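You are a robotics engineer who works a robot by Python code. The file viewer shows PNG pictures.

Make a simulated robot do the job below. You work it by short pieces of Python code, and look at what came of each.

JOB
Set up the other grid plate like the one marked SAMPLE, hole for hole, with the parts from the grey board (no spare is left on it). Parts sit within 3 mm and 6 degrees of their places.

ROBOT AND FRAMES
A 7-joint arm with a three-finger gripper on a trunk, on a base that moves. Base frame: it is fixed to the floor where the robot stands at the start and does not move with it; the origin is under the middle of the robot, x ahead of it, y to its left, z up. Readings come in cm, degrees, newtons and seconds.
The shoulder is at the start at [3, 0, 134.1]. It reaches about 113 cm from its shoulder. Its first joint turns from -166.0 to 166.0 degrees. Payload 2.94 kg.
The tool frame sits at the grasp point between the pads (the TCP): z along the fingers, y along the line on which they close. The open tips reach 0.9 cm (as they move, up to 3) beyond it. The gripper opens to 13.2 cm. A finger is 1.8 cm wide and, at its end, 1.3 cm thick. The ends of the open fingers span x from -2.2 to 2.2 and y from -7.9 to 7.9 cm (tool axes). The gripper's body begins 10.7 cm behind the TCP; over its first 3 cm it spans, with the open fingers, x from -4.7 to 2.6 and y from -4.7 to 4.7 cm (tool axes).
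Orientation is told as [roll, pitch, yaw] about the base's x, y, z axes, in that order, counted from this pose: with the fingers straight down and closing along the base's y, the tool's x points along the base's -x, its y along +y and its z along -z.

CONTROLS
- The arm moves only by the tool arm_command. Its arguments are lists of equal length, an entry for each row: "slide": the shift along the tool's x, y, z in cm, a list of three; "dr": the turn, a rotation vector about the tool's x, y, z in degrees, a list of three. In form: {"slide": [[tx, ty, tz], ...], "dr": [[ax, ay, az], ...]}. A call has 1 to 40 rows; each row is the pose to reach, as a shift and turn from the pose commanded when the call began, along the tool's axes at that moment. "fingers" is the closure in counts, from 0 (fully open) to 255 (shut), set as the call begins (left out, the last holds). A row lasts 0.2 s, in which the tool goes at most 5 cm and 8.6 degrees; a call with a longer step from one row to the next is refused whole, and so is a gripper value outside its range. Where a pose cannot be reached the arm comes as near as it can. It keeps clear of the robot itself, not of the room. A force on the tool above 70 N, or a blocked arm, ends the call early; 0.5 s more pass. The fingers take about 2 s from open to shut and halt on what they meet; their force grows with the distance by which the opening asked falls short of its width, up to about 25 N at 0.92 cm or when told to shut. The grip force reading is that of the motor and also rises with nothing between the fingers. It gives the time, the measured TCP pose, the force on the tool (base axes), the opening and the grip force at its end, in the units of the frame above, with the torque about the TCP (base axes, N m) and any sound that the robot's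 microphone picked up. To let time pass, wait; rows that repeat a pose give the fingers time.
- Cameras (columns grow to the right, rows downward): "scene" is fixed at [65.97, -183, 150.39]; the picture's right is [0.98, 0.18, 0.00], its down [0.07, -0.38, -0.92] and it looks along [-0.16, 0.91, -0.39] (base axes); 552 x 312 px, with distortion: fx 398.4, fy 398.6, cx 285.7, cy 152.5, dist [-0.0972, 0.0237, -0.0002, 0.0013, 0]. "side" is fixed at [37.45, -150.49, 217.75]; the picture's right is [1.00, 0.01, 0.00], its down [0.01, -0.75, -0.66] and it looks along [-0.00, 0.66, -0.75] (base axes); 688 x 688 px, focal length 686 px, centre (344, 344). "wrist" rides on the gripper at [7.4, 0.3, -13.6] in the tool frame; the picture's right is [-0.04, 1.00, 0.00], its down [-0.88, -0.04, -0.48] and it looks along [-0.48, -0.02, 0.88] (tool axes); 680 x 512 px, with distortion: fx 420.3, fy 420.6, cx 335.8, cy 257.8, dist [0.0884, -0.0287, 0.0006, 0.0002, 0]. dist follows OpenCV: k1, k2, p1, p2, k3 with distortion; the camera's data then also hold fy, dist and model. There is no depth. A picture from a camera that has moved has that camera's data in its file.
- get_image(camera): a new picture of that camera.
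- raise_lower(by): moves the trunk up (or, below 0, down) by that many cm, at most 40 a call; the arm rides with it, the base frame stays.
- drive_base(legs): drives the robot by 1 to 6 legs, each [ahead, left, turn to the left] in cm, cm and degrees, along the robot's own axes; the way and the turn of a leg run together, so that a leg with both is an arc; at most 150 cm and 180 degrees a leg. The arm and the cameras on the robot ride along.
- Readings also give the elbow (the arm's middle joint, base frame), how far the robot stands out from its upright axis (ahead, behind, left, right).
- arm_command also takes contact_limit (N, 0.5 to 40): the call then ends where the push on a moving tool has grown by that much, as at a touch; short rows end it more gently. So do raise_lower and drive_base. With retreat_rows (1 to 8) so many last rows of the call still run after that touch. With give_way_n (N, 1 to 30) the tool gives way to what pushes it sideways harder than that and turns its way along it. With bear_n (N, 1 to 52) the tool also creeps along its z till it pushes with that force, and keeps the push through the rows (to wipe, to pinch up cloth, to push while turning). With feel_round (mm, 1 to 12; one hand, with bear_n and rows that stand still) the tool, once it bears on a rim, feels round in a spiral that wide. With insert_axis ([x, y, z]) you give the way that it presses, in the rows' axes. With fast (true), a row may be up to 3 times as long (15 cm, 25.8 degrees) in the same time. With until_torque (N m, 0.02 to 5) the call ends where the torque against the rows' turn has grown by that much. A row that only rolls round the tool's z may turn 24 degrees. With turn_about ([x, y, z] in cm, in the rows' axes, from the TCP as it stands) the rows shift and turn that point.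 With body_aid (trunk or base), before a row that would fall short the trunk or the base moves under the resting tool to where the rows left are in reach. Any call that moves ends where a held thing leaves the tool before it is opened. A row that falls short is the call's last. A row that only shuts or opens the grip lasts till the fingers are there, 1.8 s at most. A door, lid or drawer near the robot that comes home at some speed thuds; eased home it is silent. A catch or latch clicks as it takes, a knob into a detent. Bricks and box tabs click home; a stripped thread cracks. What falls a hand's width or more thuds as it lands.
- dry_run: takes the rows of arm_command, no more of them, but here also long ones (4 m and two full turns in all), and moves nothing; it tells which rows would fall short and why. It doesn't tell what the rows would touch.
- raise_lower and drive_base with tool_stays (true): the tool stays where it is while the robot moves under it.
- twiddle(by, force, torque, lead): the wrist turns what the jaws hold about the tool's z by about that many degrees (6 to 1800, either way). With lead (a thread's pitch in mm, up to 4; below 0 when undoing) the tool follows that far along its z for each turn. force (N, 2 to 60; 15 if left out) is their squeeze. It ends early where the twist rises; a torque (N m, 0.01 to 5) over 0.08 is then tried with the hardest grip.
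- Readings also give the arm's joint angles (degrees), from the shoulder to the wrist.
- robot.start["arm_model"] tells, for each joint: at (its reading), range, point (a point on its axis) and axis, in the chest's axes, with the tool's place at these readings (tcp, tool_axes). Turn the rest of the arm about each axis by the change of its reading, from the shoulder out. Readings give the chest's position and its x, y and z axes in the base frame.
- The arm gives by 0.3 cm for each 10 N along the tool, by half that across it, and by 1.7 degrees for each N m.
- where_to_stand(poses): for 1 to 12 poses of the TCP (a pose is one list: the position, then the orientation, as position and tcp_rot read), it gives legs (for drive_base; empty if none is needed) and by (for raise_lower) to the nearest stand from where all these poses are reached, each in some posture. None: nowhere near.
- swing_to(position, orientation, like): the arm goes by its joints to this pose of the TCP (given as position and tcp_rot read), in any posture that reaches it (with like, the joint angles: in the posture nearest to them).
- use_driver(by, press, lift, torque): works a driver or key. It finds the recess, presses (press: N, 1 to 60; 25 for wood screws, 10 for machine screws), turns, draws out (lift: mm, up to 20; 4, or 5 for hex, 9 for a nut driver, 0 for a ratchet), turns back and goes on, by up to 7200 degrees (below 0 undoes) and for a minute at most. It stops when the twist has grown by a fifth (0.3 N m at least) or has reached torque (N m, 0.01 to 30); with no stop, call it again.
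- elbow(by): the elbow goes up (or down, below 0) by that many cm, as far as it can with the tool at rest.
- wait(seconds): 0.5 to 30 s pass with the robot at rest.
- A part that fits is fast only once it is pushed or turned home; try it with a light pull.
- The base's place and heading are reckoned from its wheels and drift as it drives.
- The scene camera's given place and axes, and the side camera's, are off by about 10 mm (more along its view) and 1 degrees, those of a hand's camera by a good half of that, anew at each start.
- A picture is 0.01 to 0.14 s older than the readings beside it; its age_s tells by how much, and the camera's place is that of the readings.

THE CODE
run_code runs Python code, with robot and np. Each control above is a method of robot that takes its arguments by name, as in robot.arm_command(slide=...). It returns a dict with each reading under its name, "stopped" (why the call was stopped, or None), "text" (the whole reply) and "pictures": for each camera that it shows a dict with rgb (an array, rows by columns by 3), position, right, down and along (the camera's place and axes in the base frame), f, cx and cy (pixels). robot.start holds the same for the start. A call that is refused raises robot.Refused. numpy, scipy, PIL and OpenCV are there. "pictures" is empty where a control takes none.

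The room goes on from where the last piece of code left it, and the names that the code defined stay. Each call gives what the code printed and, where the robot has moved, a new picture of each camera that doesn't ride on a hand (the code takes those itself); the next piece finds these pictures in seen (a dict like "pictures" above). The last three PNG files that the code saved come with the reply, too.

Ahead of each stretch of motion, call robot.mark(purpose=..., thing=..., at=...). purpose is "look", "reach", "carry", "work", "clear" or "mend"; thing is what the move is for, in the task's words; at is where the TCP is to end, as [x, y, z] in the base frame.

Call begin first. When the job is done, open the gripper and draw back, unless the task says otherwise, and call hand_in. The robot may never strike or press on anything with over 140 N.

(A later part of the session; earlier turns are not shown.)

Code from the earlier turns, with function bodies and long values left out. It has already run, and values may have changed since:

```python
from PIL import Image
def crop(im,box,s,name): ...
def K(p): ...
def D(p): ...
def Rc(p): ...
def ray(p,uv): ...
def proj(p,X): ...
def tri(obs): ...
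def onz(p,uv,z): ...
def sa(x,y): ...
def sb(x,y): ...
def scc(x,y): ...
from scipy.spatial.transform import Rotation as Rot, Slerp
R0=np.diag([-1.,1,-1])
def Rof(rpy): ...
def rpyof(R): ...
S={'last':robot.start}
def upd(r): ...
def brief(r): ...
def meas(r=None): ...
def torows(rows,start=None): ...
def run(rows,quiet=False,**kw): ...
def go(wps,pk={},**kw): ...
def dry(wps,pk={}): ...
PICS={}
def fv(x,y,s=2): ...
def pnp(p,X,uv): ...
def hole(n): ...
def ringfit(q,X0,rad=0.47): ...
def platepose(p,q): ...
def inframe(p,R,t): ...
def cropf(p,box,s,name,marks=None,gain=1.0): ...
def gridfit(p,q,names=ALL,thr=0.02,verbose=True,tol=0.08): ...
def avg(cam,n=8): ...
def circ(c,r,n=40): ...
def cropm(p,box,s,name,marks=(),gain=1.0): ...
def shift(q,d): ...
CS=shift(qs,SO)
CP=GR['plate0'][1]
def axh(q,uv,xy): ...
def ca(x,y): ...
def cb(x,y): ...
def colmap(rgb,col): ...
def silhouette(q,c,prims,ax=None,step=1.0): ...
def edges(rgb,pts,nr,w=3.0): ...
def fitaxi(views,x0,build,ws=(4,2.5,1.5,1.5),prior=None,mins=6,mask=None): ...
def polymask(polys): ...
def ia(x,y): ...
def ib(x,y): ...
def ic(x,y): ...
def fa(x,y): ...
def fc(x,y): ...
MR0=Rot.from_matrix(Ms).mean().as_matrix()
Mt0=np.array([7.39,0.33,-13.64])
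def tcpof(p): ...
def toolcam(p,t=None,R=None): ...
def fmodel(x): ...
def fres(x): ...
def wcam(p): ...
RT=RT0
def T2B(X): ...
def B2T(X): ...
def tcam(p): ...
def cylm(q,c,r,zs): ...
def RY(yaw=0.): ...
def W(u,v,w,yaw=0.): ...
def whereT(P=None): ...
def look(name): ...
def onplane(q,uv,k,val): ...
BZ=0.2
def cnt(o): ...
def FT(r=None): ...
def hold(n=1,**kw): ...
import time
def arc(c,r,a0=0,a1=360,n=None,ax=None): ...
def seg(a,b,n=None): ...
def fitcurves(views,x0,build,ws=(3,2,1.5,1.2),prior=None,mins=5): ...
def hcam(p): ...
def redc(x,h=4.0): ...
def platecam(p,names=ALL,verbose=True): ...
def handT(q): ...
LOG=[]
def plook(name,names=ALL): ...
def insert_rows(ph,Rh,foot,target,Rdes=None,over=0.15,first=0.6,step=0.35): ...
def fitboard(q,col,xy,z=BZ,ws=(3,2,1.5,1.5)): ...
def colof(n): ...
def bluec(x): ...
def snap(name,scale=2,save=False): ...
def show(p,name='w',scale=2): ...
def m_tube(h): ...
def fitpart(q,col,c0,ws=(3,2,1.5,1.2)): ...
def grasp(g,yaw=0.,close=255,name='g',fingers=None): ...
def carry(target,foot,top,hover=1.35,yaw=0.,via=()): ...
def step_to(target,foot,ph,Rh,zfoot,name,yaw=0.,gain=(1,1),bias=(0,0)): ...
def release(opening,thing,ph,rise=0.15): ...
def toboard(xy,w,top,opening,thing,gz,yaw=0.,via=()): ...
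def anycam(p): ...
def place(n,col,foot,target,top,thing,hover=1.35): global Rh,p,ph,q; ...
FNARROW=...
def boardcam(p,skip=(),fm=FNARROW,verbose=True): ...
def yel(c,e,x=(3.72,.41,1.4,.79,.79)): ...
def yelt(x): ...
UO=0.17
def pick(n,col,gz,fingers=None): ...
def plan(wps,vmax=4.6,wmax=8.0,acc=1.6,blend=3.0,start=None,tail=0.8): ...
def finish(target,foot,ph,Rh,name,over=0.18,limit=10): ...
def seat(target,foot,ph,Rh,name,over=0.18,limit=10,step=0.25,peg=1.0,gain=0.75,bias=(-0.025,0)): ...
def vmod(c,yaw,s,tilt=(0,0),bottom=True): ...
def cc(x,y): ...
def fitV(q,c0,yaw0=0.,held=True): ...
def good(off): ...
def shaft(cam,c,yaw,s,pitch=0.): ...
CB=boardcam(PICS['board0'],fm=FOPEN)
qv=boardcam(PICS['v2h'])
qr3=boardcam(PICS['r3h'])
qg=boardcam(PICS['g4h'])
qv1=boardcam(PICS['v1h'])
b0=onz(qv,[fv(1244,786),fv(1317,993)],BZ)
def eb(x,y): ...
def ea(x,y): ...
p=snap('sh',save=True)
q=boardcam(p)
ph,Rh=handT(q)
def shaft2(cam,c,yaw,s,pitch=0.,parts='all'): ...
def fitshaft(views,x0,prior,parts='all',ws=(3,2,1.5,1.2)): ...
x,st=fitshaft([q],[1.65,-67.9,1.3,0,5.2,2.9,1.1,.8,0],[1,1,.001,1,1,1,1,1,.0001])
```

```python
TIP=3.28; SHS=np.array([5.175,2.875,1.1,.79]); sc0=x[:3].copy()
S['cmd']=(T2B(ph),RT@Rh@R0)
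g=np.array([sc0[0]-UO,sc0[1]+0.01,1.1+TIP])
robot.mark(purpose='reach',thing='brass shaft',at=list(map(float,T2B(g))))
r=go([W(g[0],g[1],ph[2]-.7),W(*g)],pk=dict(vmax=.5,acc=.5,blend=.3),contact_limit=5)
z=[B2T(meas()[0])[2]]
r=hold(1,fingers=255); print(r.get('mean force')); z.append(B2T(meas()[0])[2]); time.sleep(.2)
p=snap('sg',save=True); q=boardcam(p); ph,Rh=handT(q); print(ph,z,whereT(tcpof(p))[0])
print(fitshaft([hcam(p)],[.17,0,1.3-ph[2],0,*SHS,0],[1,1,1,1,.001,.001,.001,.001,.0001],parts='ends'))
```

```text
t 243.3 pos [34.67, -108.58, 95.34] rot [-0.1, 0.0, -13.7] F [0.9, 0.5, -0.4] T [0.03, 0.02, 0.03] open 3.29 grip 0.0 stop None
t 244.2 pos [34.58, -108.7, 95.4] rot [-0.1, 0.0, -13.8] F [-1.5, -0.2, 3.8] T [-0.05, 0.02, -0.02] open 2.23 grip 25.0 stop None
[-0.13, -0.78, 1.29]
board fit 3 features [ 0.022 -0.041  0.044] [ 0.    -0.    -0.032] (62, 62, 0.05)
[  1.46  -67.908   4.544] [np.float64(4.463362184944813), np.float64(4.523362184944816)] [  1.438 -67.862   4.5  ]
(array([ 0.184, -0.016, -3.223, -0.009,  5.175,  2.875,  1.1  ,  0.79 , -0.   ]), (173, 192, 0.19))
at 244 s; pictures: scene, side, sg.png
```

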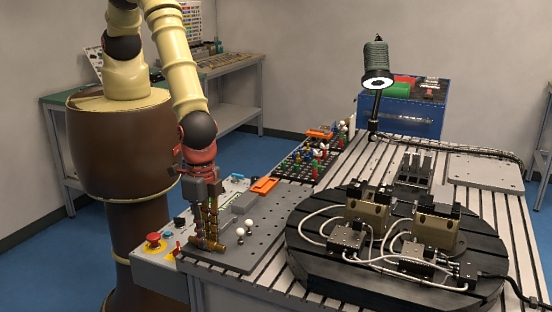

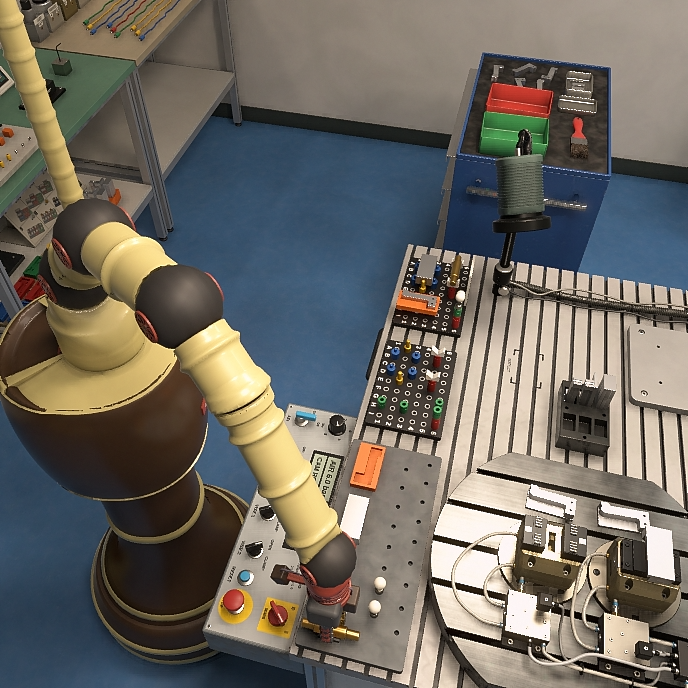

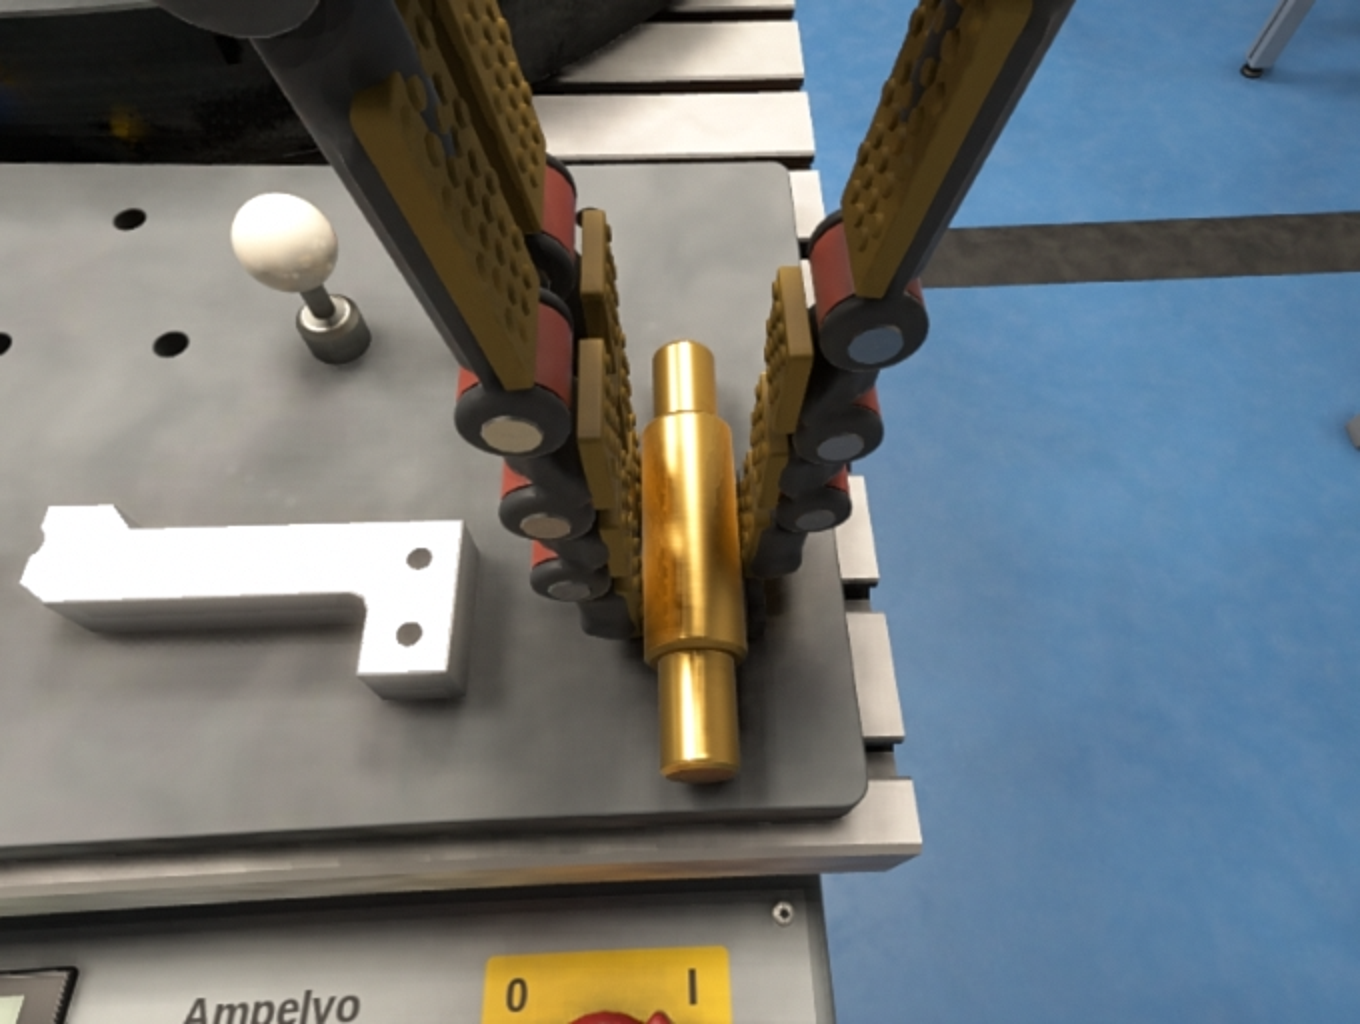

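```python
S['cmd']=(T2B(ph),RT@Rh@R0)
robot.mark(purpose='carry',thing='brass shaft onto the V-blocks',at=list(map(float,T2B([10,-6.1,8.95]))))
r=go([W(ph[0],ph[1],ph[2]+1.6)],pk=dict(vmax=1.0,acc=.5)); time.sleep(.3)
p=snap('sl'); 
print(fitshaft([hcam(p)],[.17,0,-3.22,0,*SHS,0],[1,1,1,1,.001,.001,.001,.001,.0001],parts='ends'))
Image.fromarray(np.hstack([cropf(PICS[k],(560,320,840,800),4,'a.png',gain=1.4) for k in ('sg','sl')])).save('a.png')
```

```text
t 245.7 pos [34.72, -108.65, 96.95] rot [0.2, -0.2, -14.3] F [-0.9, -0.2, -3.2] T [0.0, -0.01, -0.02] open 2.23 grip 25.0 stop None
(array([ 0.198, -0.022, -3.268, -0.004,  5.175,  2.875,  1.1  ,  0.79 , -0.   ]), (168, 192, 0.16))
at 246 s; pictures: scene, side, a.png
```

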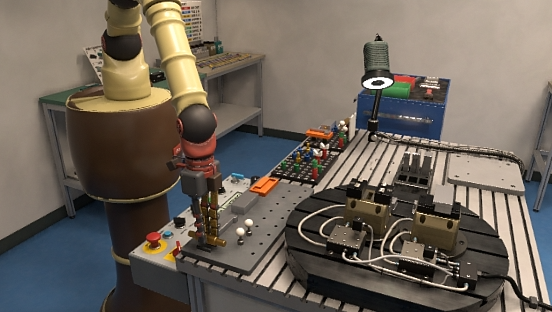

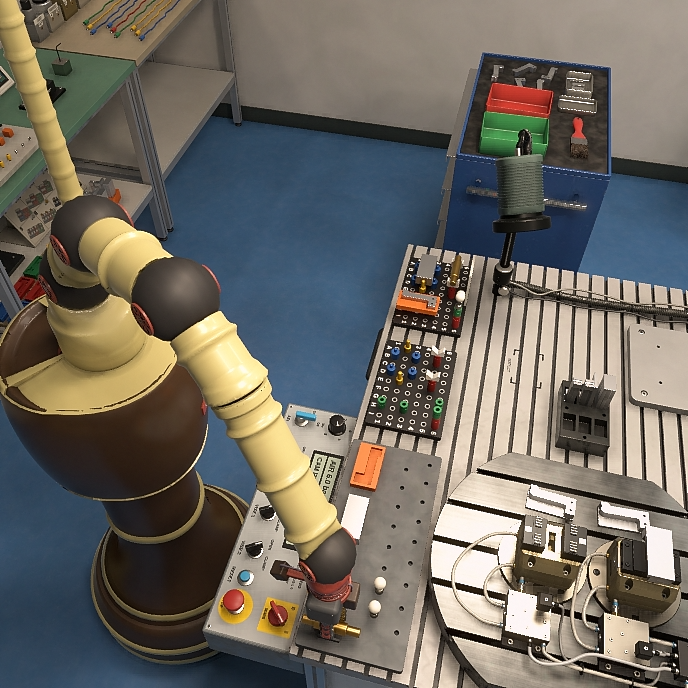

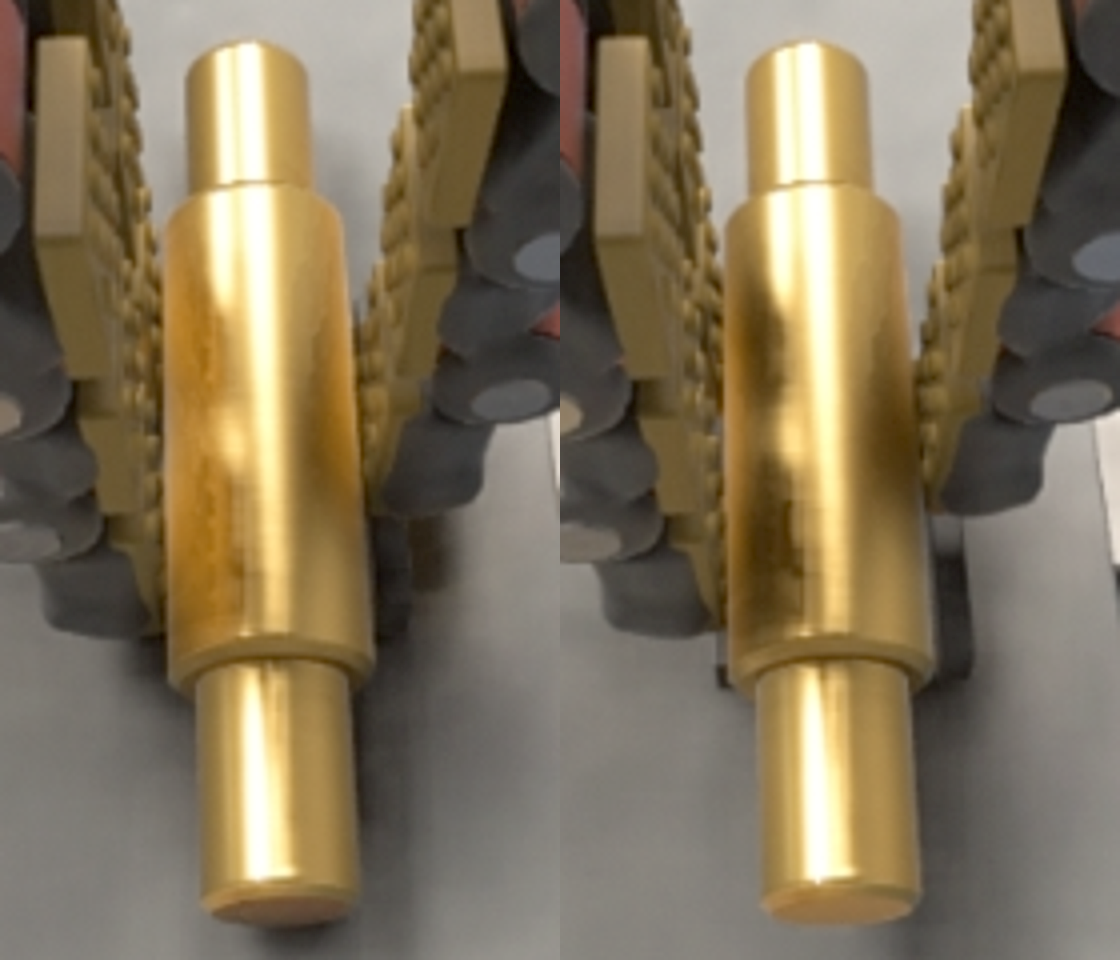

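```python
sfoot=np.array([0.19,-0.02,-3.25]); tgt=np.array([10,-6.25,5.73])
c=whereT()[0]; e=tgt-Rot.from_euler('z',-90,degrees=True).apply(sfoot)
wps=[W(c[0],c[1],12.4),W(e[0],e[1],12.4,-90),W(e[0],e[1],e[2]+1.45,-90)]
print(dry(wps,dict(blend=[3,1],acc=1.0,vmax=4.0)))
r=go(wps,pk=dict(blend=[3,1],acc=1.0,vmax=4.0))
p,q,ph,Rh=plook('sp'); show(p)
x,st=fitshaft([hcam(p)],[*sfoot,0,*SHS,0],[1,1,1,1,.001,.001,.001,.001,.0001],parts='ends'); print(x,st,'centre at',ph+Rh@x[:3],ph+Rh@sfoot)
```

```text
every row is in reach
t 251.6 pos [57.92, -50.67, 101.58] rot [0.1, 0.5, -104.2] F [0.0, -0.4, -3.6] T [0.03, -0.03, -0.01] open 2.23 grip 24.6 stop None
22 rings, rms px 0.025
hand by grid [10.032 -5.78  10.683] [  0.29    0.607 -90.05 ] by reading [ 9.846 -5.882 10.679] [  0.147   0.653 -90.143] asked [10.02 -6.06 10.43] [  0.   0. -90.]
[ 0.176  0.    -3.182  0.008  5.175  2.875  1.1    0.79  -0.   ] (146, 192, 0.27) centre at [10.048 -5.922  7.5  ] [10.028 -5.935  7.431]
at 252 s; pictures: scene, side, w.png
```

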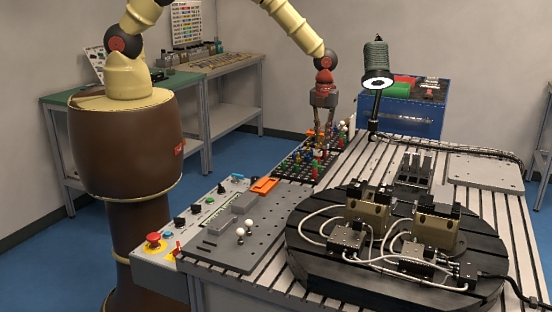

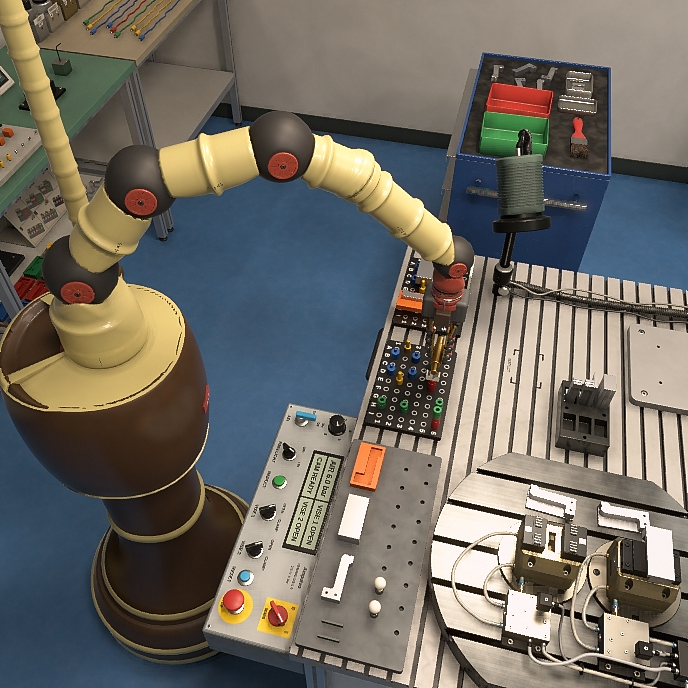

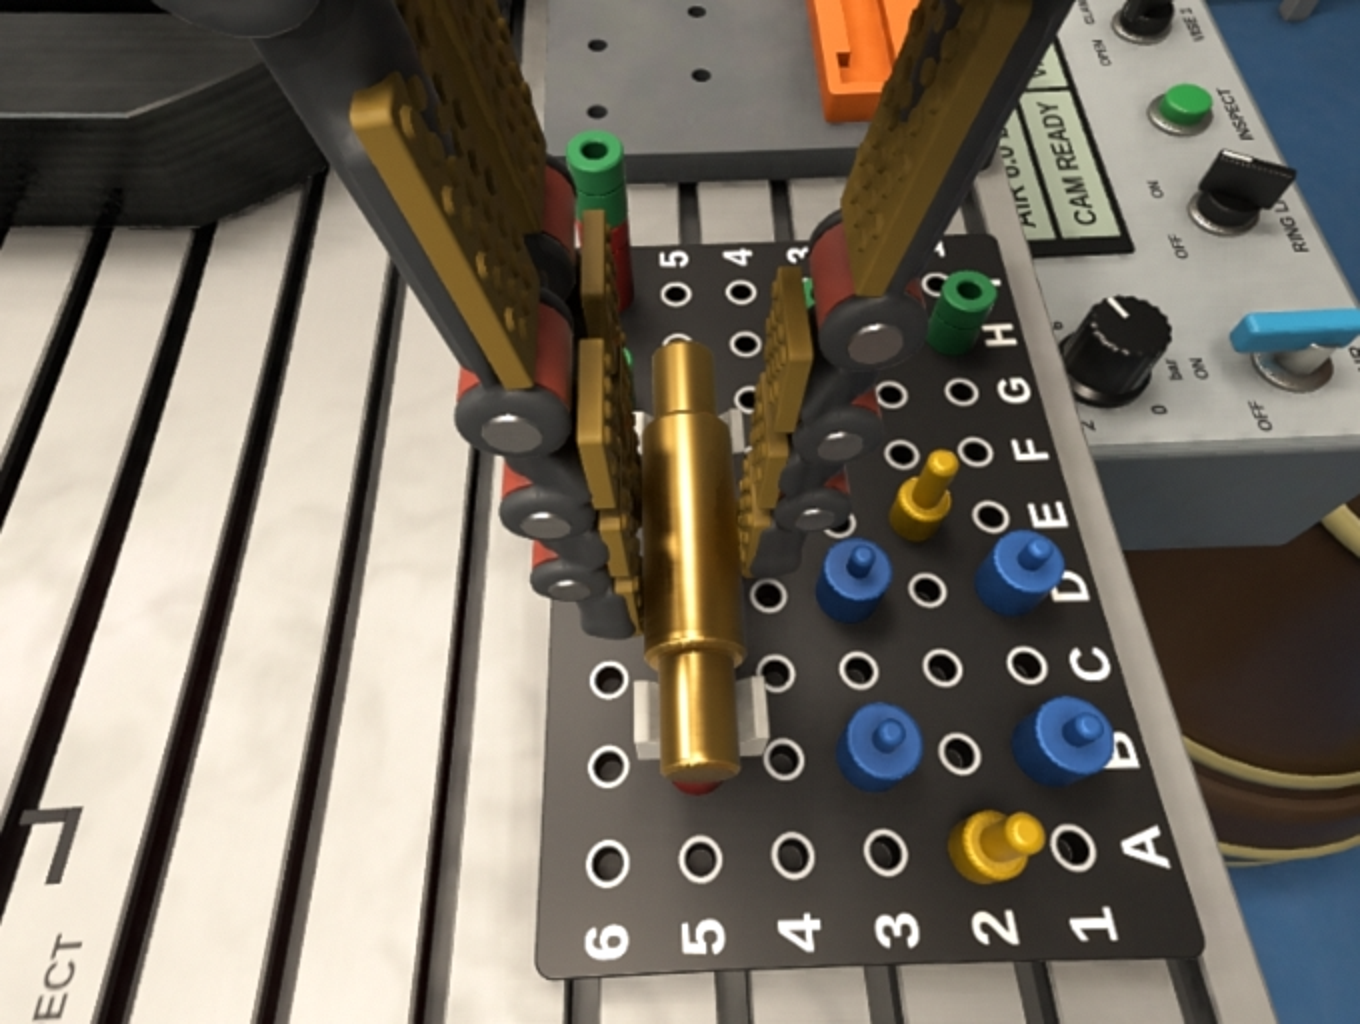

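```python
def Rz(a): return Rot.from_euler('z',a,degrees=True).as_matrix()
def step_pose(target,foot,ph,Rh,dz,name,Rdes):
    end=np.array(target,float)+[0,0,dz]-Rdes@foot
    rows=plan([(T2B(end),RT@Rdes@R0)],vmax=.6,acc=.5)
    run(rows,quiet=True)
    p,q,ph2,Rh2=plook(name); print('off',ph2+Rh2@foot-target); return p,q,ph2,Rh2
sfoot=np.array([0.187,-0.015,-3.23])
p,q,ph,Rh=step_pose(tgt,sfoot,ph,Rh,0.75,'sq',Rz(-90))
off=ph+Rh@sfoot-tgt
if np.abs(off[:2]).max()<0.2 and off[2]>0.45:
    p,q,ph,Rh,off=seat(tgt,sfoot,ph,Rh,'si',over=0.15,limit=8,step=0.2,peg=0.42,gain=0.9,bias=(0,0))
show(p)
```

```text
22 rings, rms px 0.025
hand by grid [10.124 -6.116  9.677] [ -0.1    -0.168 -90.009] by reading [ 9.982 -6.15   9.753] [ -0.118  -0.223 -89.99 ] asked [10.015 -6.063  9.71 ] [  0.   0. -90.]
off [ 0.103 -0.062  0.718]
F [-0.316  0.849 -0.3  ] stop None
22 rings, rms px 0.025
hand by grid [10.058 -6.114  8.934] [ -0.073   0.002 -89.998] by reading [ 9.842 -6.273  8.848] [ -0.168  -0.102 -90.075] asked [10.031 -6.06   8.809] [ -0.1    -0.168 -90.009]
foot at [10.039 -6.301  5.704] off [ 0.039 -0.051 -0.026]
at 254 s; pictures: scene, side, w.png
```

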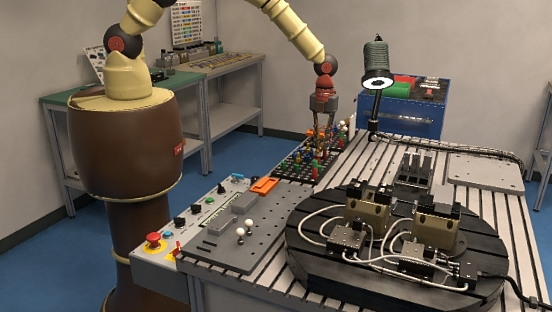

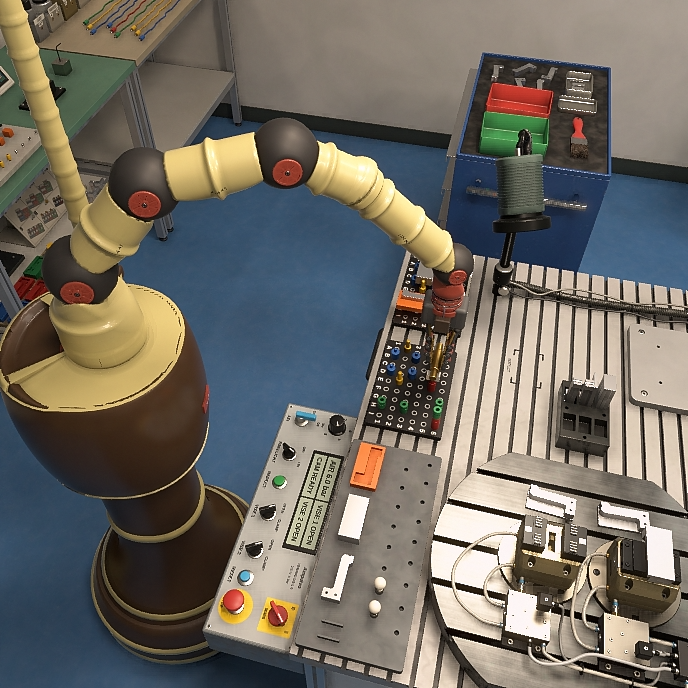

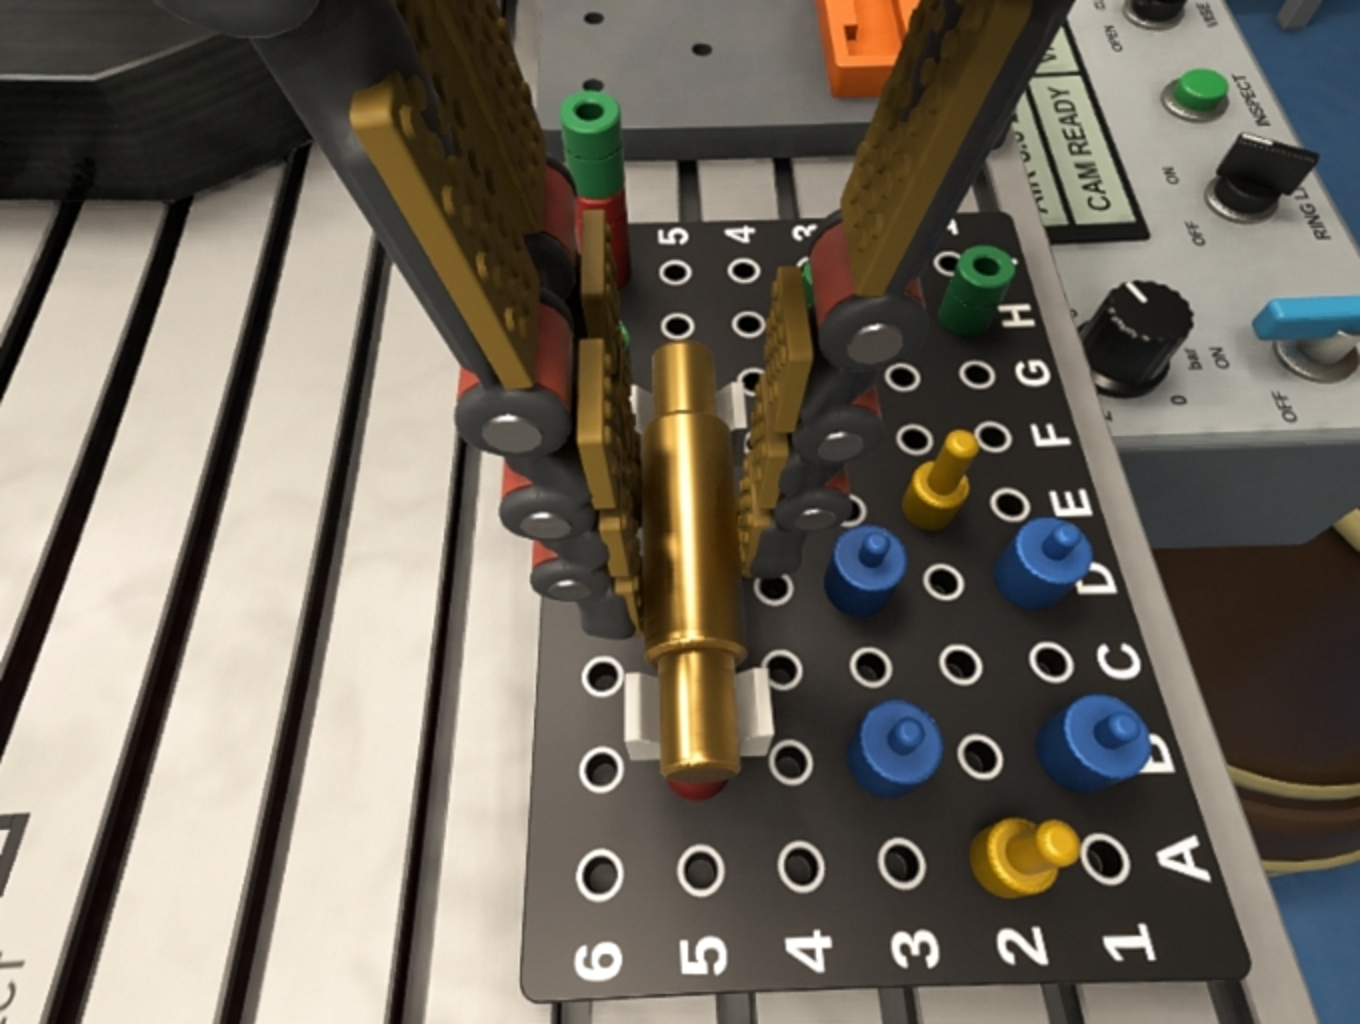

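```python
DT=np.array([-0.15,-0.03,0.3])
def tcpof(p):
    R=Rc(p)@MR0.T; return p['position']-R@Mt0-R@DT+RY(0)@DT,R
def meas(r=None):
    r=r or S['last']; R=Rof(r['tcp_rot']); return np.array(r['position'],float)-R@DT+RY(0)@DT,R
def torows(rows,start=None):
    p0,Ra=start or S['cmd']
    return [list(map(float,Ra.T@(p+R@DT-p0-Ra@DT))) for p,R in rows],[list(map(float,np.degrees(Rot.from_matrix(Ra.T@R).as_rotvec()))) for p,R in rows]
def poly(c,yaw,pts,z,closed=True,trim=0.15,skip=(),dens=10,tilt=(0,0)):
    R=Rot.from_euler('xyz',[tilt[0],tilt[1],yaw],degrees=True).as_matrix(); pts=np.array(pts,float); out=[]
    for i in range(len(pts)-(0 if closed else 1)):
        if i in skip: continue
        a,b=pts[i],pts[(i+1)%len(pts)]; d=(b-a)/np.linalg.norm(b-a)
        out.append(np.array(c)+seg(np.r_[a+d*trim,z],np.r_[b-d*trim,z],24)@R.T)
    return out
def rect(a,b): return [(a,b),(-a,b),(-a,-b),(a,-b)]
for v in (qg,qv,qv1): v['fmask']=FNARROW
x,st=fitcurves([CB,qg,qv,qv1],[0.7,-46.48,0,2.7,2.05,4.46],lambda x:poly([x[0],x[1],0],x[2]*10,rect(x[4],x[5]),x[3])); print('block on board',x,st); BK=x.copy()
for zt in (4.4,4.5,4.6):
    print(zt,fitcurves([CS],[2.5,26,0,2.05,4.46],lambda x:poly([x[0],x[1],0],x[2]*10,rect(x[3],x[4]),zt)))
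release(3.4,'brass shaft on the V-blocks',ph)
toboard((BK[0],BK[1]+UO),7.6,11.0,5.4,'aluminium block',4.9,yaw=-90)
p=snap('kh',save=True); print(whereT(tcpof(p)))
```

```text
block on board [  0.639 -46.487   0.011   2.7     2.079   4.463] (263, 274, 0.16)
4.4 (array([ 2.531, 26.021,  0.014,  2.087,  4.489]), (73, 76, 0.04))
4.5 (array([ 2.487, 25.995,  0.014,  2.079,  4.471]), (73, 76, 0.04))
4.6 (array([ 2.443, 25.97 ,  0.014,  2.071,  4.454]), (73, 76, 0.04))
(array([  0.669, -46.416,   7.7  ]), array([  0.002,  -0.448, -90.055]))
at 260 s; pictures: scene, side, kh.png
```

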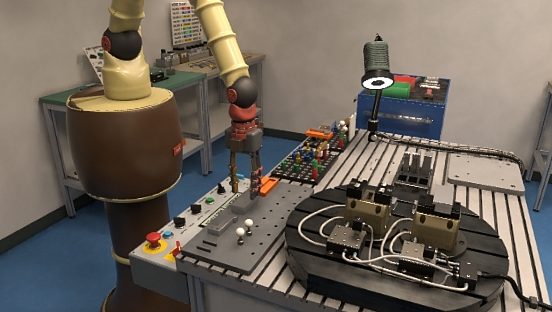

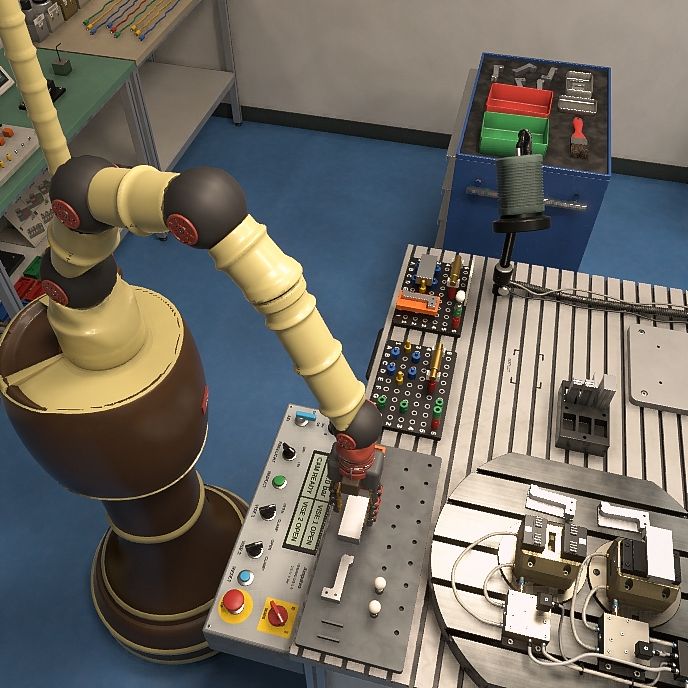

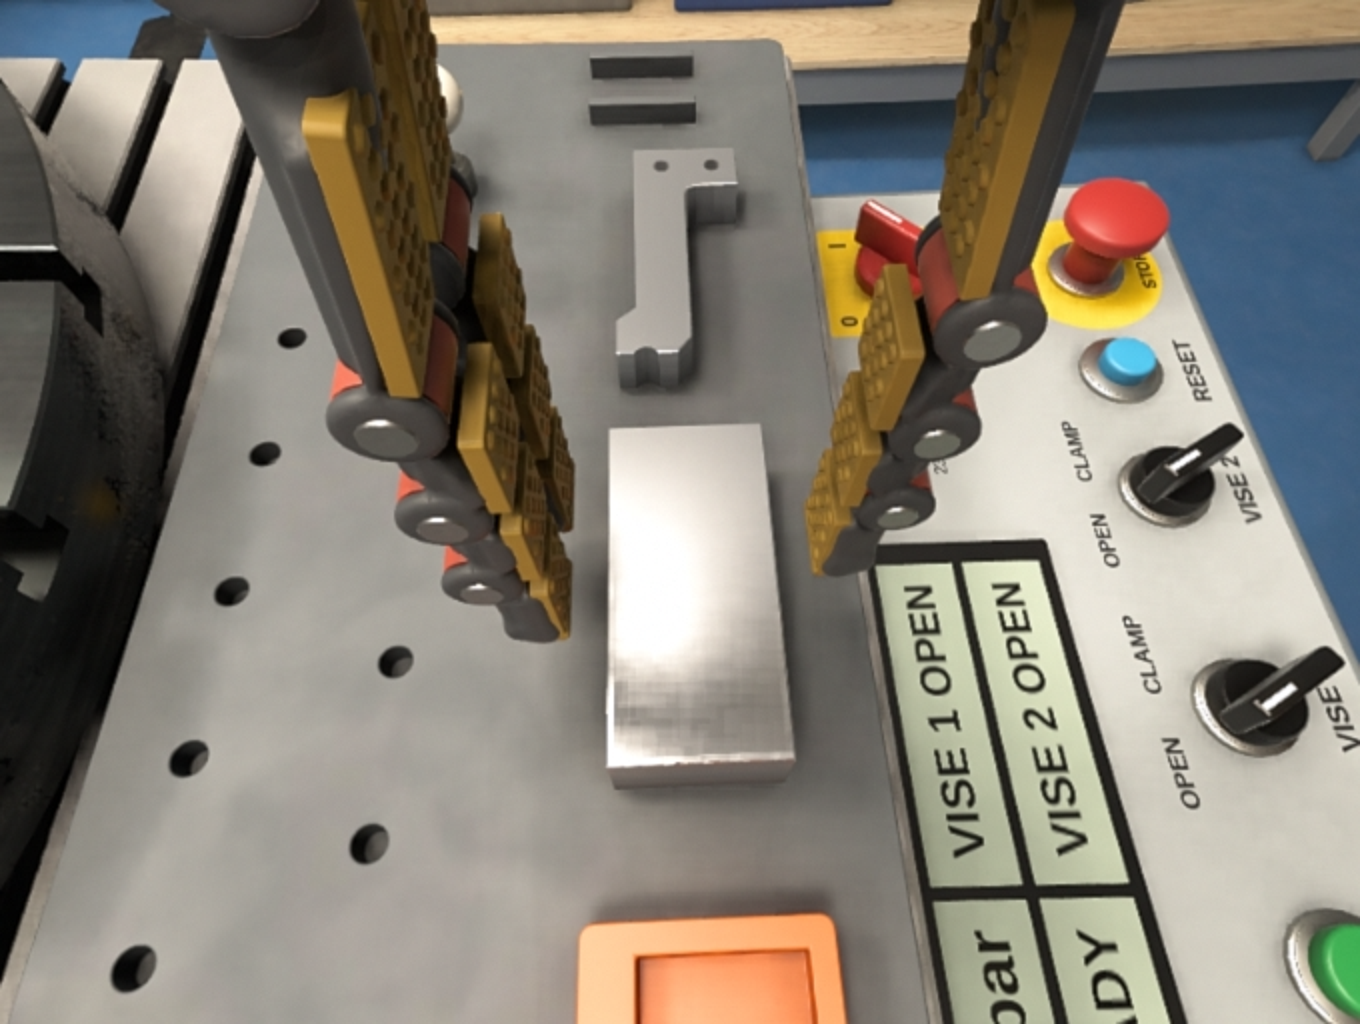

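```python
FMID=polymask([[(200,0),(440,0),(530,290),(578,470),(575,642),(505,644),(440,590),(392,520),(322,420),(300,120)],[(960,0),(1120,0),(1050,330),(982,440),(938,520),(875,578),(780,580),(780,470),(860,265),(915,220)]])
q=boardcam(p,fm=FMID); ph,Rh=handT(q); print(ph,Rot.from_matrix(Rh).as_euler('xyz',degrees=True))
x,st=fitcurves([q],[BK[0],BK[1],0,2.7,2.07,4.46],lambda x:poly([x[0],x[1],0],x[2]*10,rect(x[4],x[5]),x[3]),prior=[1,1,1,.001,1,1]); print(x,st); BKS=x[4:6].copy()
S['cmd']=(T2B(ph),RT@Rh@R0)
g=[x[0],x[1]+UO,4.8]; robot.mark(purpose='reach',thing='aluminium block',at=list(map(float,T2B(g))))
p,z=grasp(g,yaw=-90+x[2]*10,name='kg')
q=boardcam(p,fm=FMID); ph,Rh=handT(q); print(ph,z)
def fitblock(p,c0,zprior=.001):
    x,st=fitcurves([hcam(p)],[c0[0],c0[1],c0[2],0,0],lambda x:poly(x[:3],x[3]*10,rect(BKS[1],BKS[0]),2.5,tilt=(0,x[4]*10)),prior=[1,1,zprior,1,.0001]); return x[:3],x[3]*10,st
kfoot,a,st=fitblock(p,[UO,0,BZ-(ph[2]+z)/2]); print(kfoot,a,st,fitblock(p,kfoot,1))
S['cmd']=(T2B(ph),RT@Rh@R0)
tgt=np.array([2.5,-5,2.0])
robot.mark(purpose='carry',thing='aluminium block onto the blue pins',at=list(map(float,T2B(tgt-Rz(-90)@kfoot))))
carry(tgt,kfoot,10.2,2.35,yaw=-90)
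p,q,ph,Rh=plook('kp'); show(p)
f2,a,st=fitblock(p,kfoot); print(f2,a,st,'off',ph+Rh@f2-tgt,fitblock(p,kfoot,1))
```

```text
board fit 7 features [0.065 0.074 0.057] [ 0.003 -0.    -0.063] (210, 210, 0.1)
[  0.725 -46.341   7.757] [  0.002  -0.445 -90.118]
[  0.657 -46.488   0.002   2.7     2.066   4.479] (91, 93, 0.11)
grip: open 4.13 force 24.6 F [-0.019 -0.087  0.1  ] z readings [4.823 4.774 4.638] asked 4.8
board fit 7 features [-0.062 -0.079  0.129] [-0.    -0.     0.016] (200, 200, 0.08)
[  0.639 -46.34    4.768] 4.759006539580615
[ 0.185 -0.008 -4.563] 0.12842073470255014 (78, 96, 0.23) (array([ 0.139, -0.009, -4.494]), np.float64(0.18290229207642805), (90, 96, 0.18))
10 rings, rms px 0.030
hand by grid [ 2.552 -4.837  8.498] [ -0.025  -0.395 -89.954] by reading [ 2.561 -4.877  8.384] [ -0.017  -0.473 -89.923] asked [ 2.508 -4.815  8.913] [  0.   0. -90.]
[ 0.188 -0.012 -4.563] 0.10441522165915261 (88, 96, 0.21) off [ 0.038 -0.056  1.936] (array([ 0.17 , -0.009, -4.527]), np.float64(0.13187130163509095), (91, 96, 0.16))
at 267 s; pictures: scene, side, w.png
```

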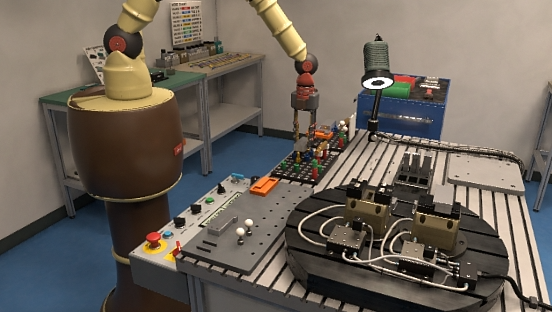

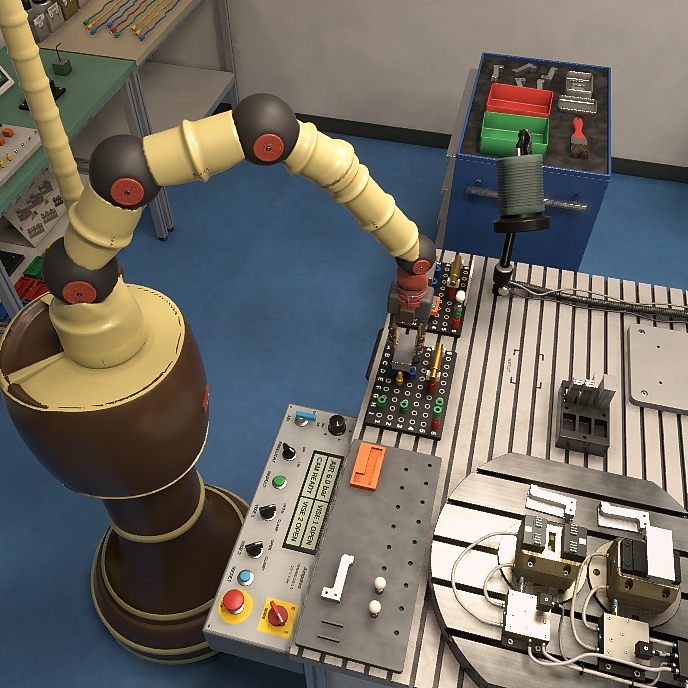

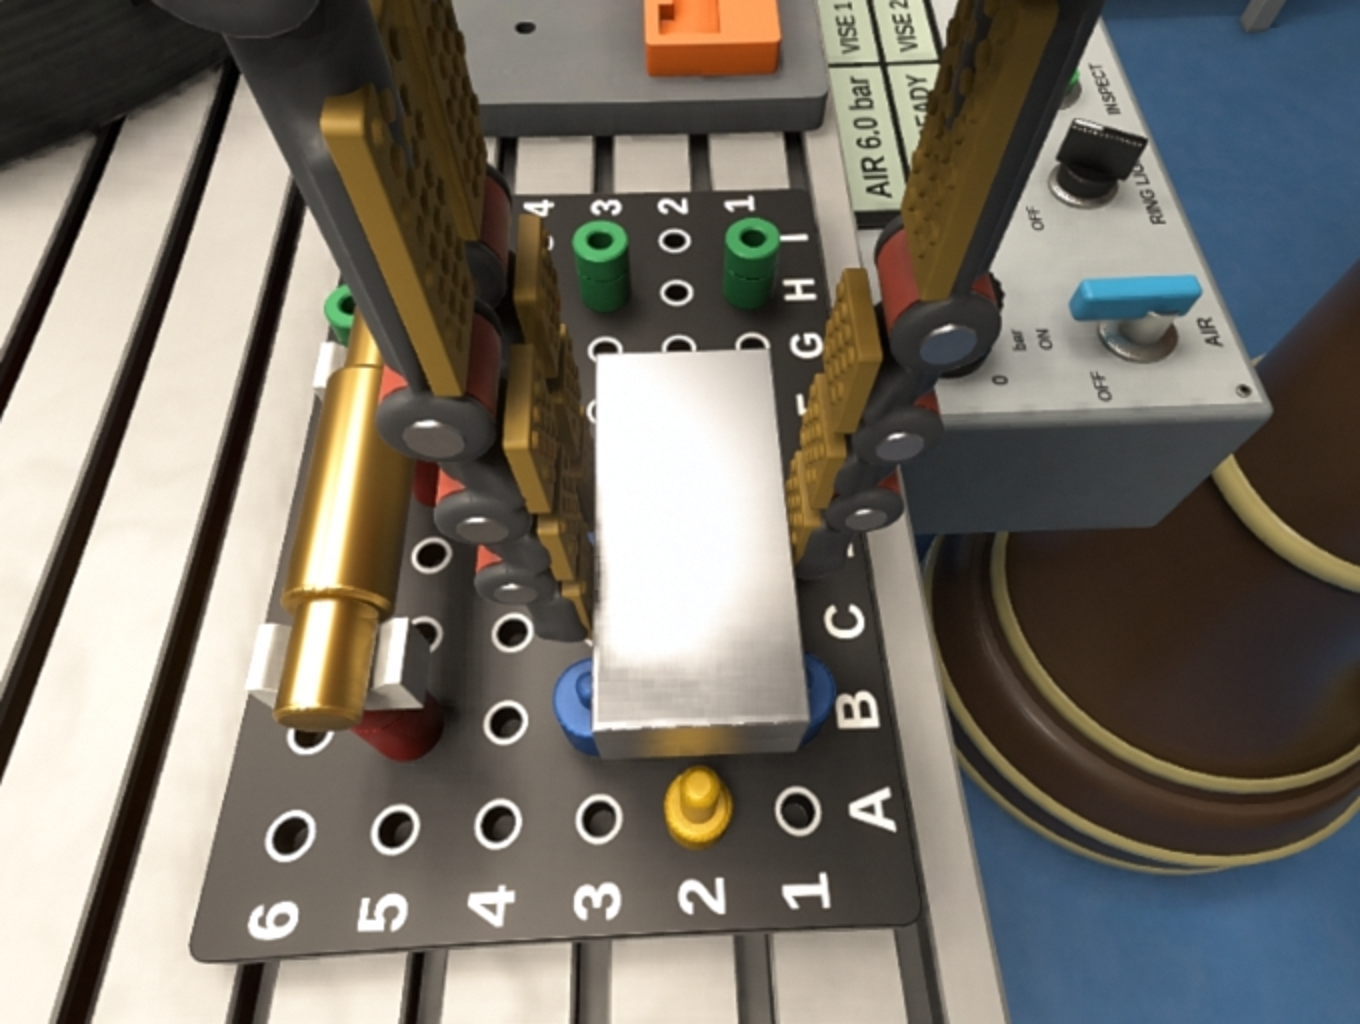

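```python
f2=np.array([0.18,-0.01,-4.545])
p,q,ph,Rh,off=seat(tgt,f2,ph,Rh,'ki',over=0.15,limit=6,step=0.25,peg=1.8,gain=0.9,bias=(-0.02,0))
show(p); print(fitblock(p,f2,1))
```

```text
F [ 0.315 -0.024 -1.8  ] stop None
13 rings, rms px 0.034
hand by grid [ 2.53  -4.741  6.573] [ -0.021  -0.409 -89.97 ] by reading [ 2.449 -4.67   6.47 ] [ -0.152  -0.438 -89.998] asked [ 2.496 -4.793  6.394] [ -0.025  -0.395 -89.954]
foot at [ 2.518 -4.953  2.029] off [0.018 0.047 0.029]
(array([ 0.166, -0.007, -4.522]), np.float64(0.11510371415097714), (93, 96, 0.18))
at 270 s; pictures: scene, side, w.png
```

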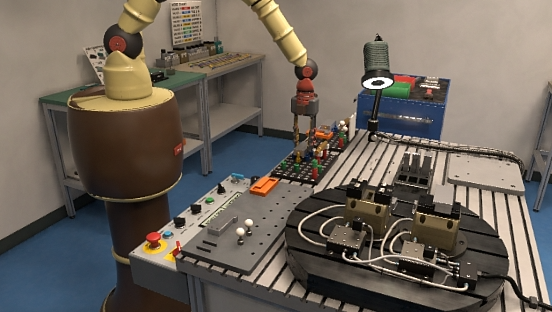

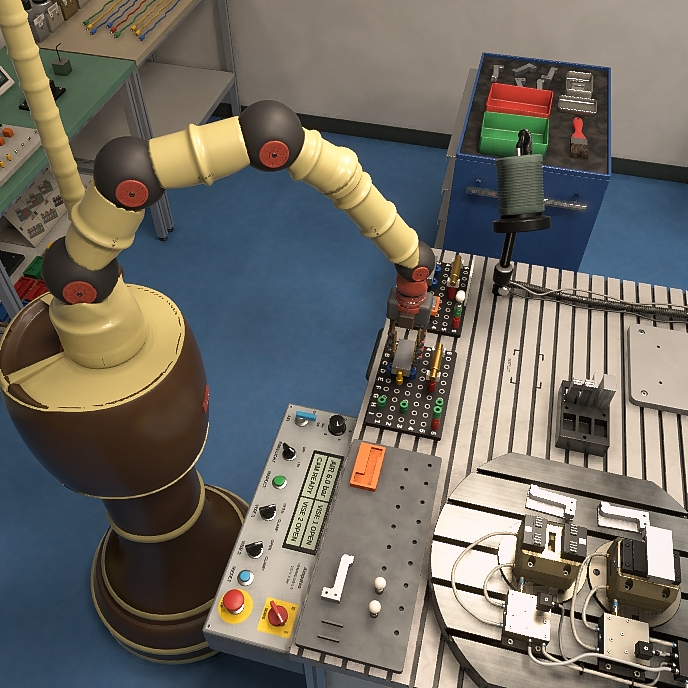

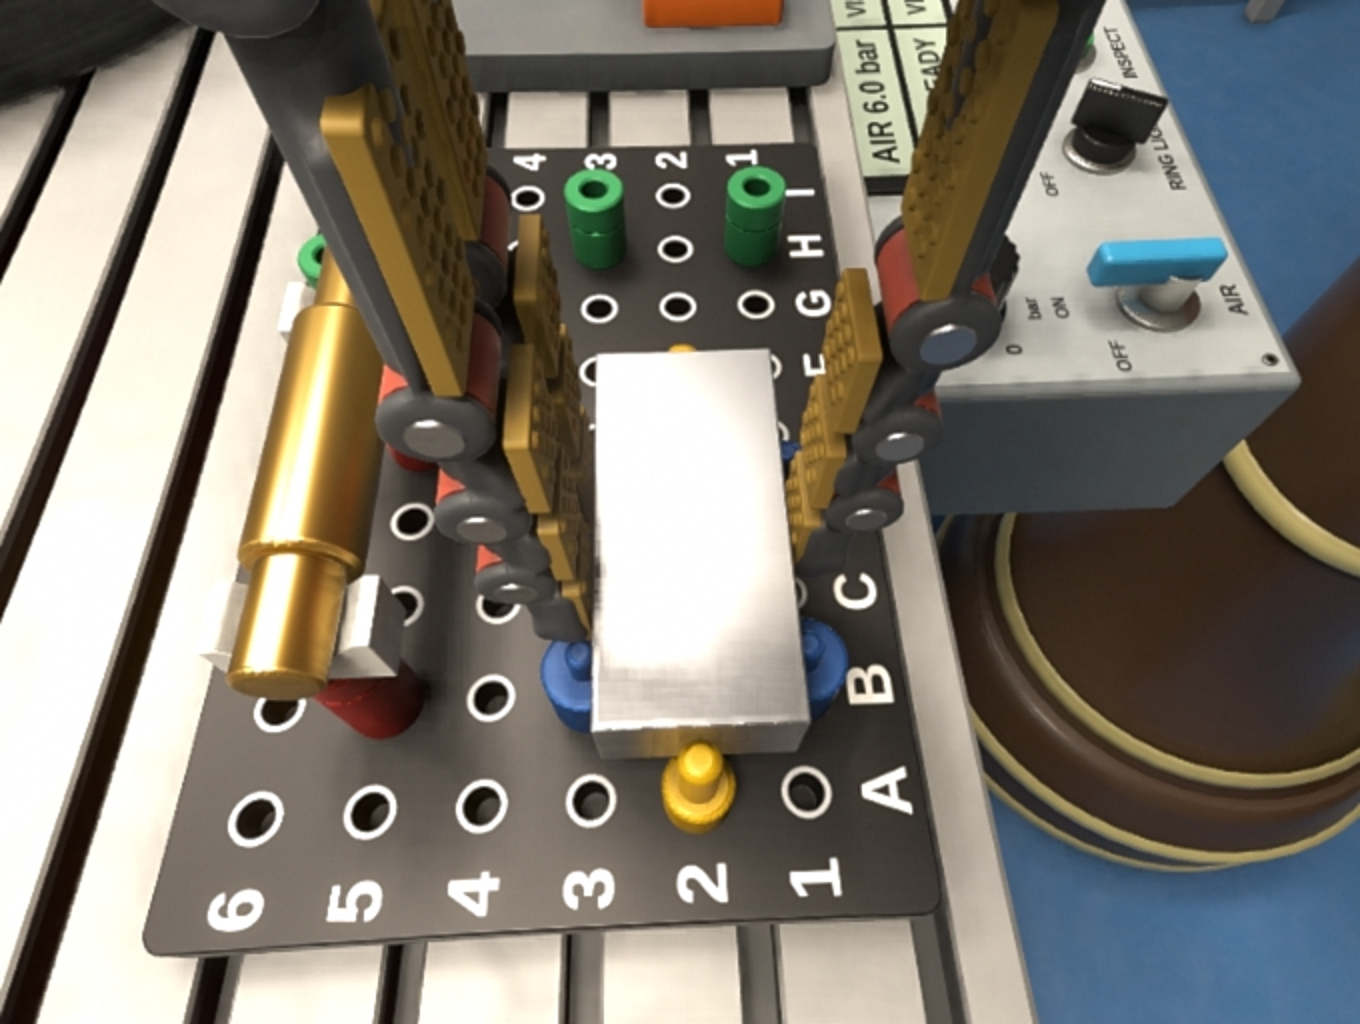

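```python
ph_k=ph.copy()
def pocket(s):
    a,b,x1,y1,x2,y2=s
    return [(-a,b),(x1,b),(x1,y1),(a,y1),(a,-b),(x2,-b),(x2,y2),(-a,y2)]
def nestc(c,yaw,s,h,tilt=(0,0),skip=(),pk=True,oskip=()):
    return poly(c,yaw,rect(s[0],s[1]),h,trim=.45,tilt=tilt,skip=oskip)+(poly(c,yaw,pocket(s[2:8]),h,trim=.08,tilt=tilt,skip=skip) if pk else [])
qk=boardcam(PICS['kh'],fm=FMID); qk['fmask']=FMID
qn=[CB,CP,qg]
for k in ['g1i','g1p']:
    qq=[l for l in LOG if l[0]==k][0][2]; qq['fmask']=FNARROW; qn.append(qq)
x,st=fitcurves(qn,[.645,-33.98,0,1.6,5.1,2.72,4.5,2.12,-2.52,1.53,2.22,-.34],lambda x:nestc([x[0],x[1],BZ],-90+x[2]*10,x[4:],x[3]-BZ),ws=(2.5,2,1.5,1.2)); print('nest on board',x,st); NB=x.copy(); NS=x[4:].copy(); NH=x[3]-BZ
a=cropf(CB,(60,620,720,860),4,'a.png',[proj(CB,c) for c in nestc([x[0],x[1],BZ],-90+x[2]*10,NS,NH)])
x,st=fitcurves([CS],[2.5,31-17.5,0],lambda x:nestc([x[0],x[1],2.5],x[2]*10,NS,NH,pk=False,oskip=(3,)),ws=(3,2,1.5,1.2)); print('nest on sample',x-[0,31,0],st)
def lever(s):
    a,b,x1,x1b,y1,x2,y2,x3,y3=s
    return [(-a,b),(x1,b),(x1b,y1),(a,y1),(a,-b),(x2,-b),(x2,y2),(x3,y2),(-a,y3)]
def leverc(c,yaw,s,h,skip=(8,),tilt=(0,0)): return poly(c,yaw,lever(s),h,trim=.12,skip=skip,tilt=tilt)
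qsh=boardcam(PICS['sh']); qsh['fmask']=FMID
xl,st=fitcurves([CB,qv,qv1,qk,qsh],[.555,-58.57,0,1.8,4.42,2.01,-3.15,-2.7,1.43,2.6,-.22,-3.87,.22],lambda x:leverc([x[0],x[1],BZ],-90+x[2]*10,x[4:],x[3]-BZ,skip=()),ws=(2.5,2,1.5,1.2)); print('lever on board',xl,st); LS=xl[4:].copy(); LH=xl[3]-BZ; LB=xl.copy()
cropf(qk,(580,120,780,420),6,'b.png',[proj(qk,c) for c in leverc([xl[0],xl[1],BZ],-90+xl[2]*10,LS,LH)])
xs,st=fitcurves([CS],[2.5,31-17.5,4.8,0],lambda x:leverc(x[:3]-[0,0,LH],x[3]*10,LS,LH,skip=()),ws=(4,3,2,1.5,1.2)); print('lever top on sample',xs-[0,31,0,0],st)
cropf(CS,(720,420,980,770),6,'c.png',[proj(CS,c) for c in leverc(xs[:3]-[0,0,LH],xs[3]*10,LS,LH)+nestc([x[0],x[1],2.5],x[2]*10,NS,NH)]);
```

```text
board fit 7 features [0.065 0.074 0.057] [ 0.003 -0.    -0.063] (210, 210, 0.1)
nest on board [  0.649 -33.971   0.005   1.582   5.095   2.684   4.494   2.12   -2.541   1.539   2.227  -0.336] (794, 810, 0.12)
nest on sample [  2.518 -17.491  -0.002] (69, 72, 0.08)
board fit 3 features [0.032 0.064 0.084] [ 0.001 -0.    -0.015] (67, 67, 0.06)
lever on board [  0.556 -58.51   -0.012   1.935   4.378   2.018  -3.118  -2.579   1.422   2.628  -0.216  -3.779   0.238] (824, 953, 0.25)
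lever top on sample [  2.493 -17.473   4.995   0.004] (196, 216, 0.16)
at 270 s; pictures: a.png, b.png, c.png
```

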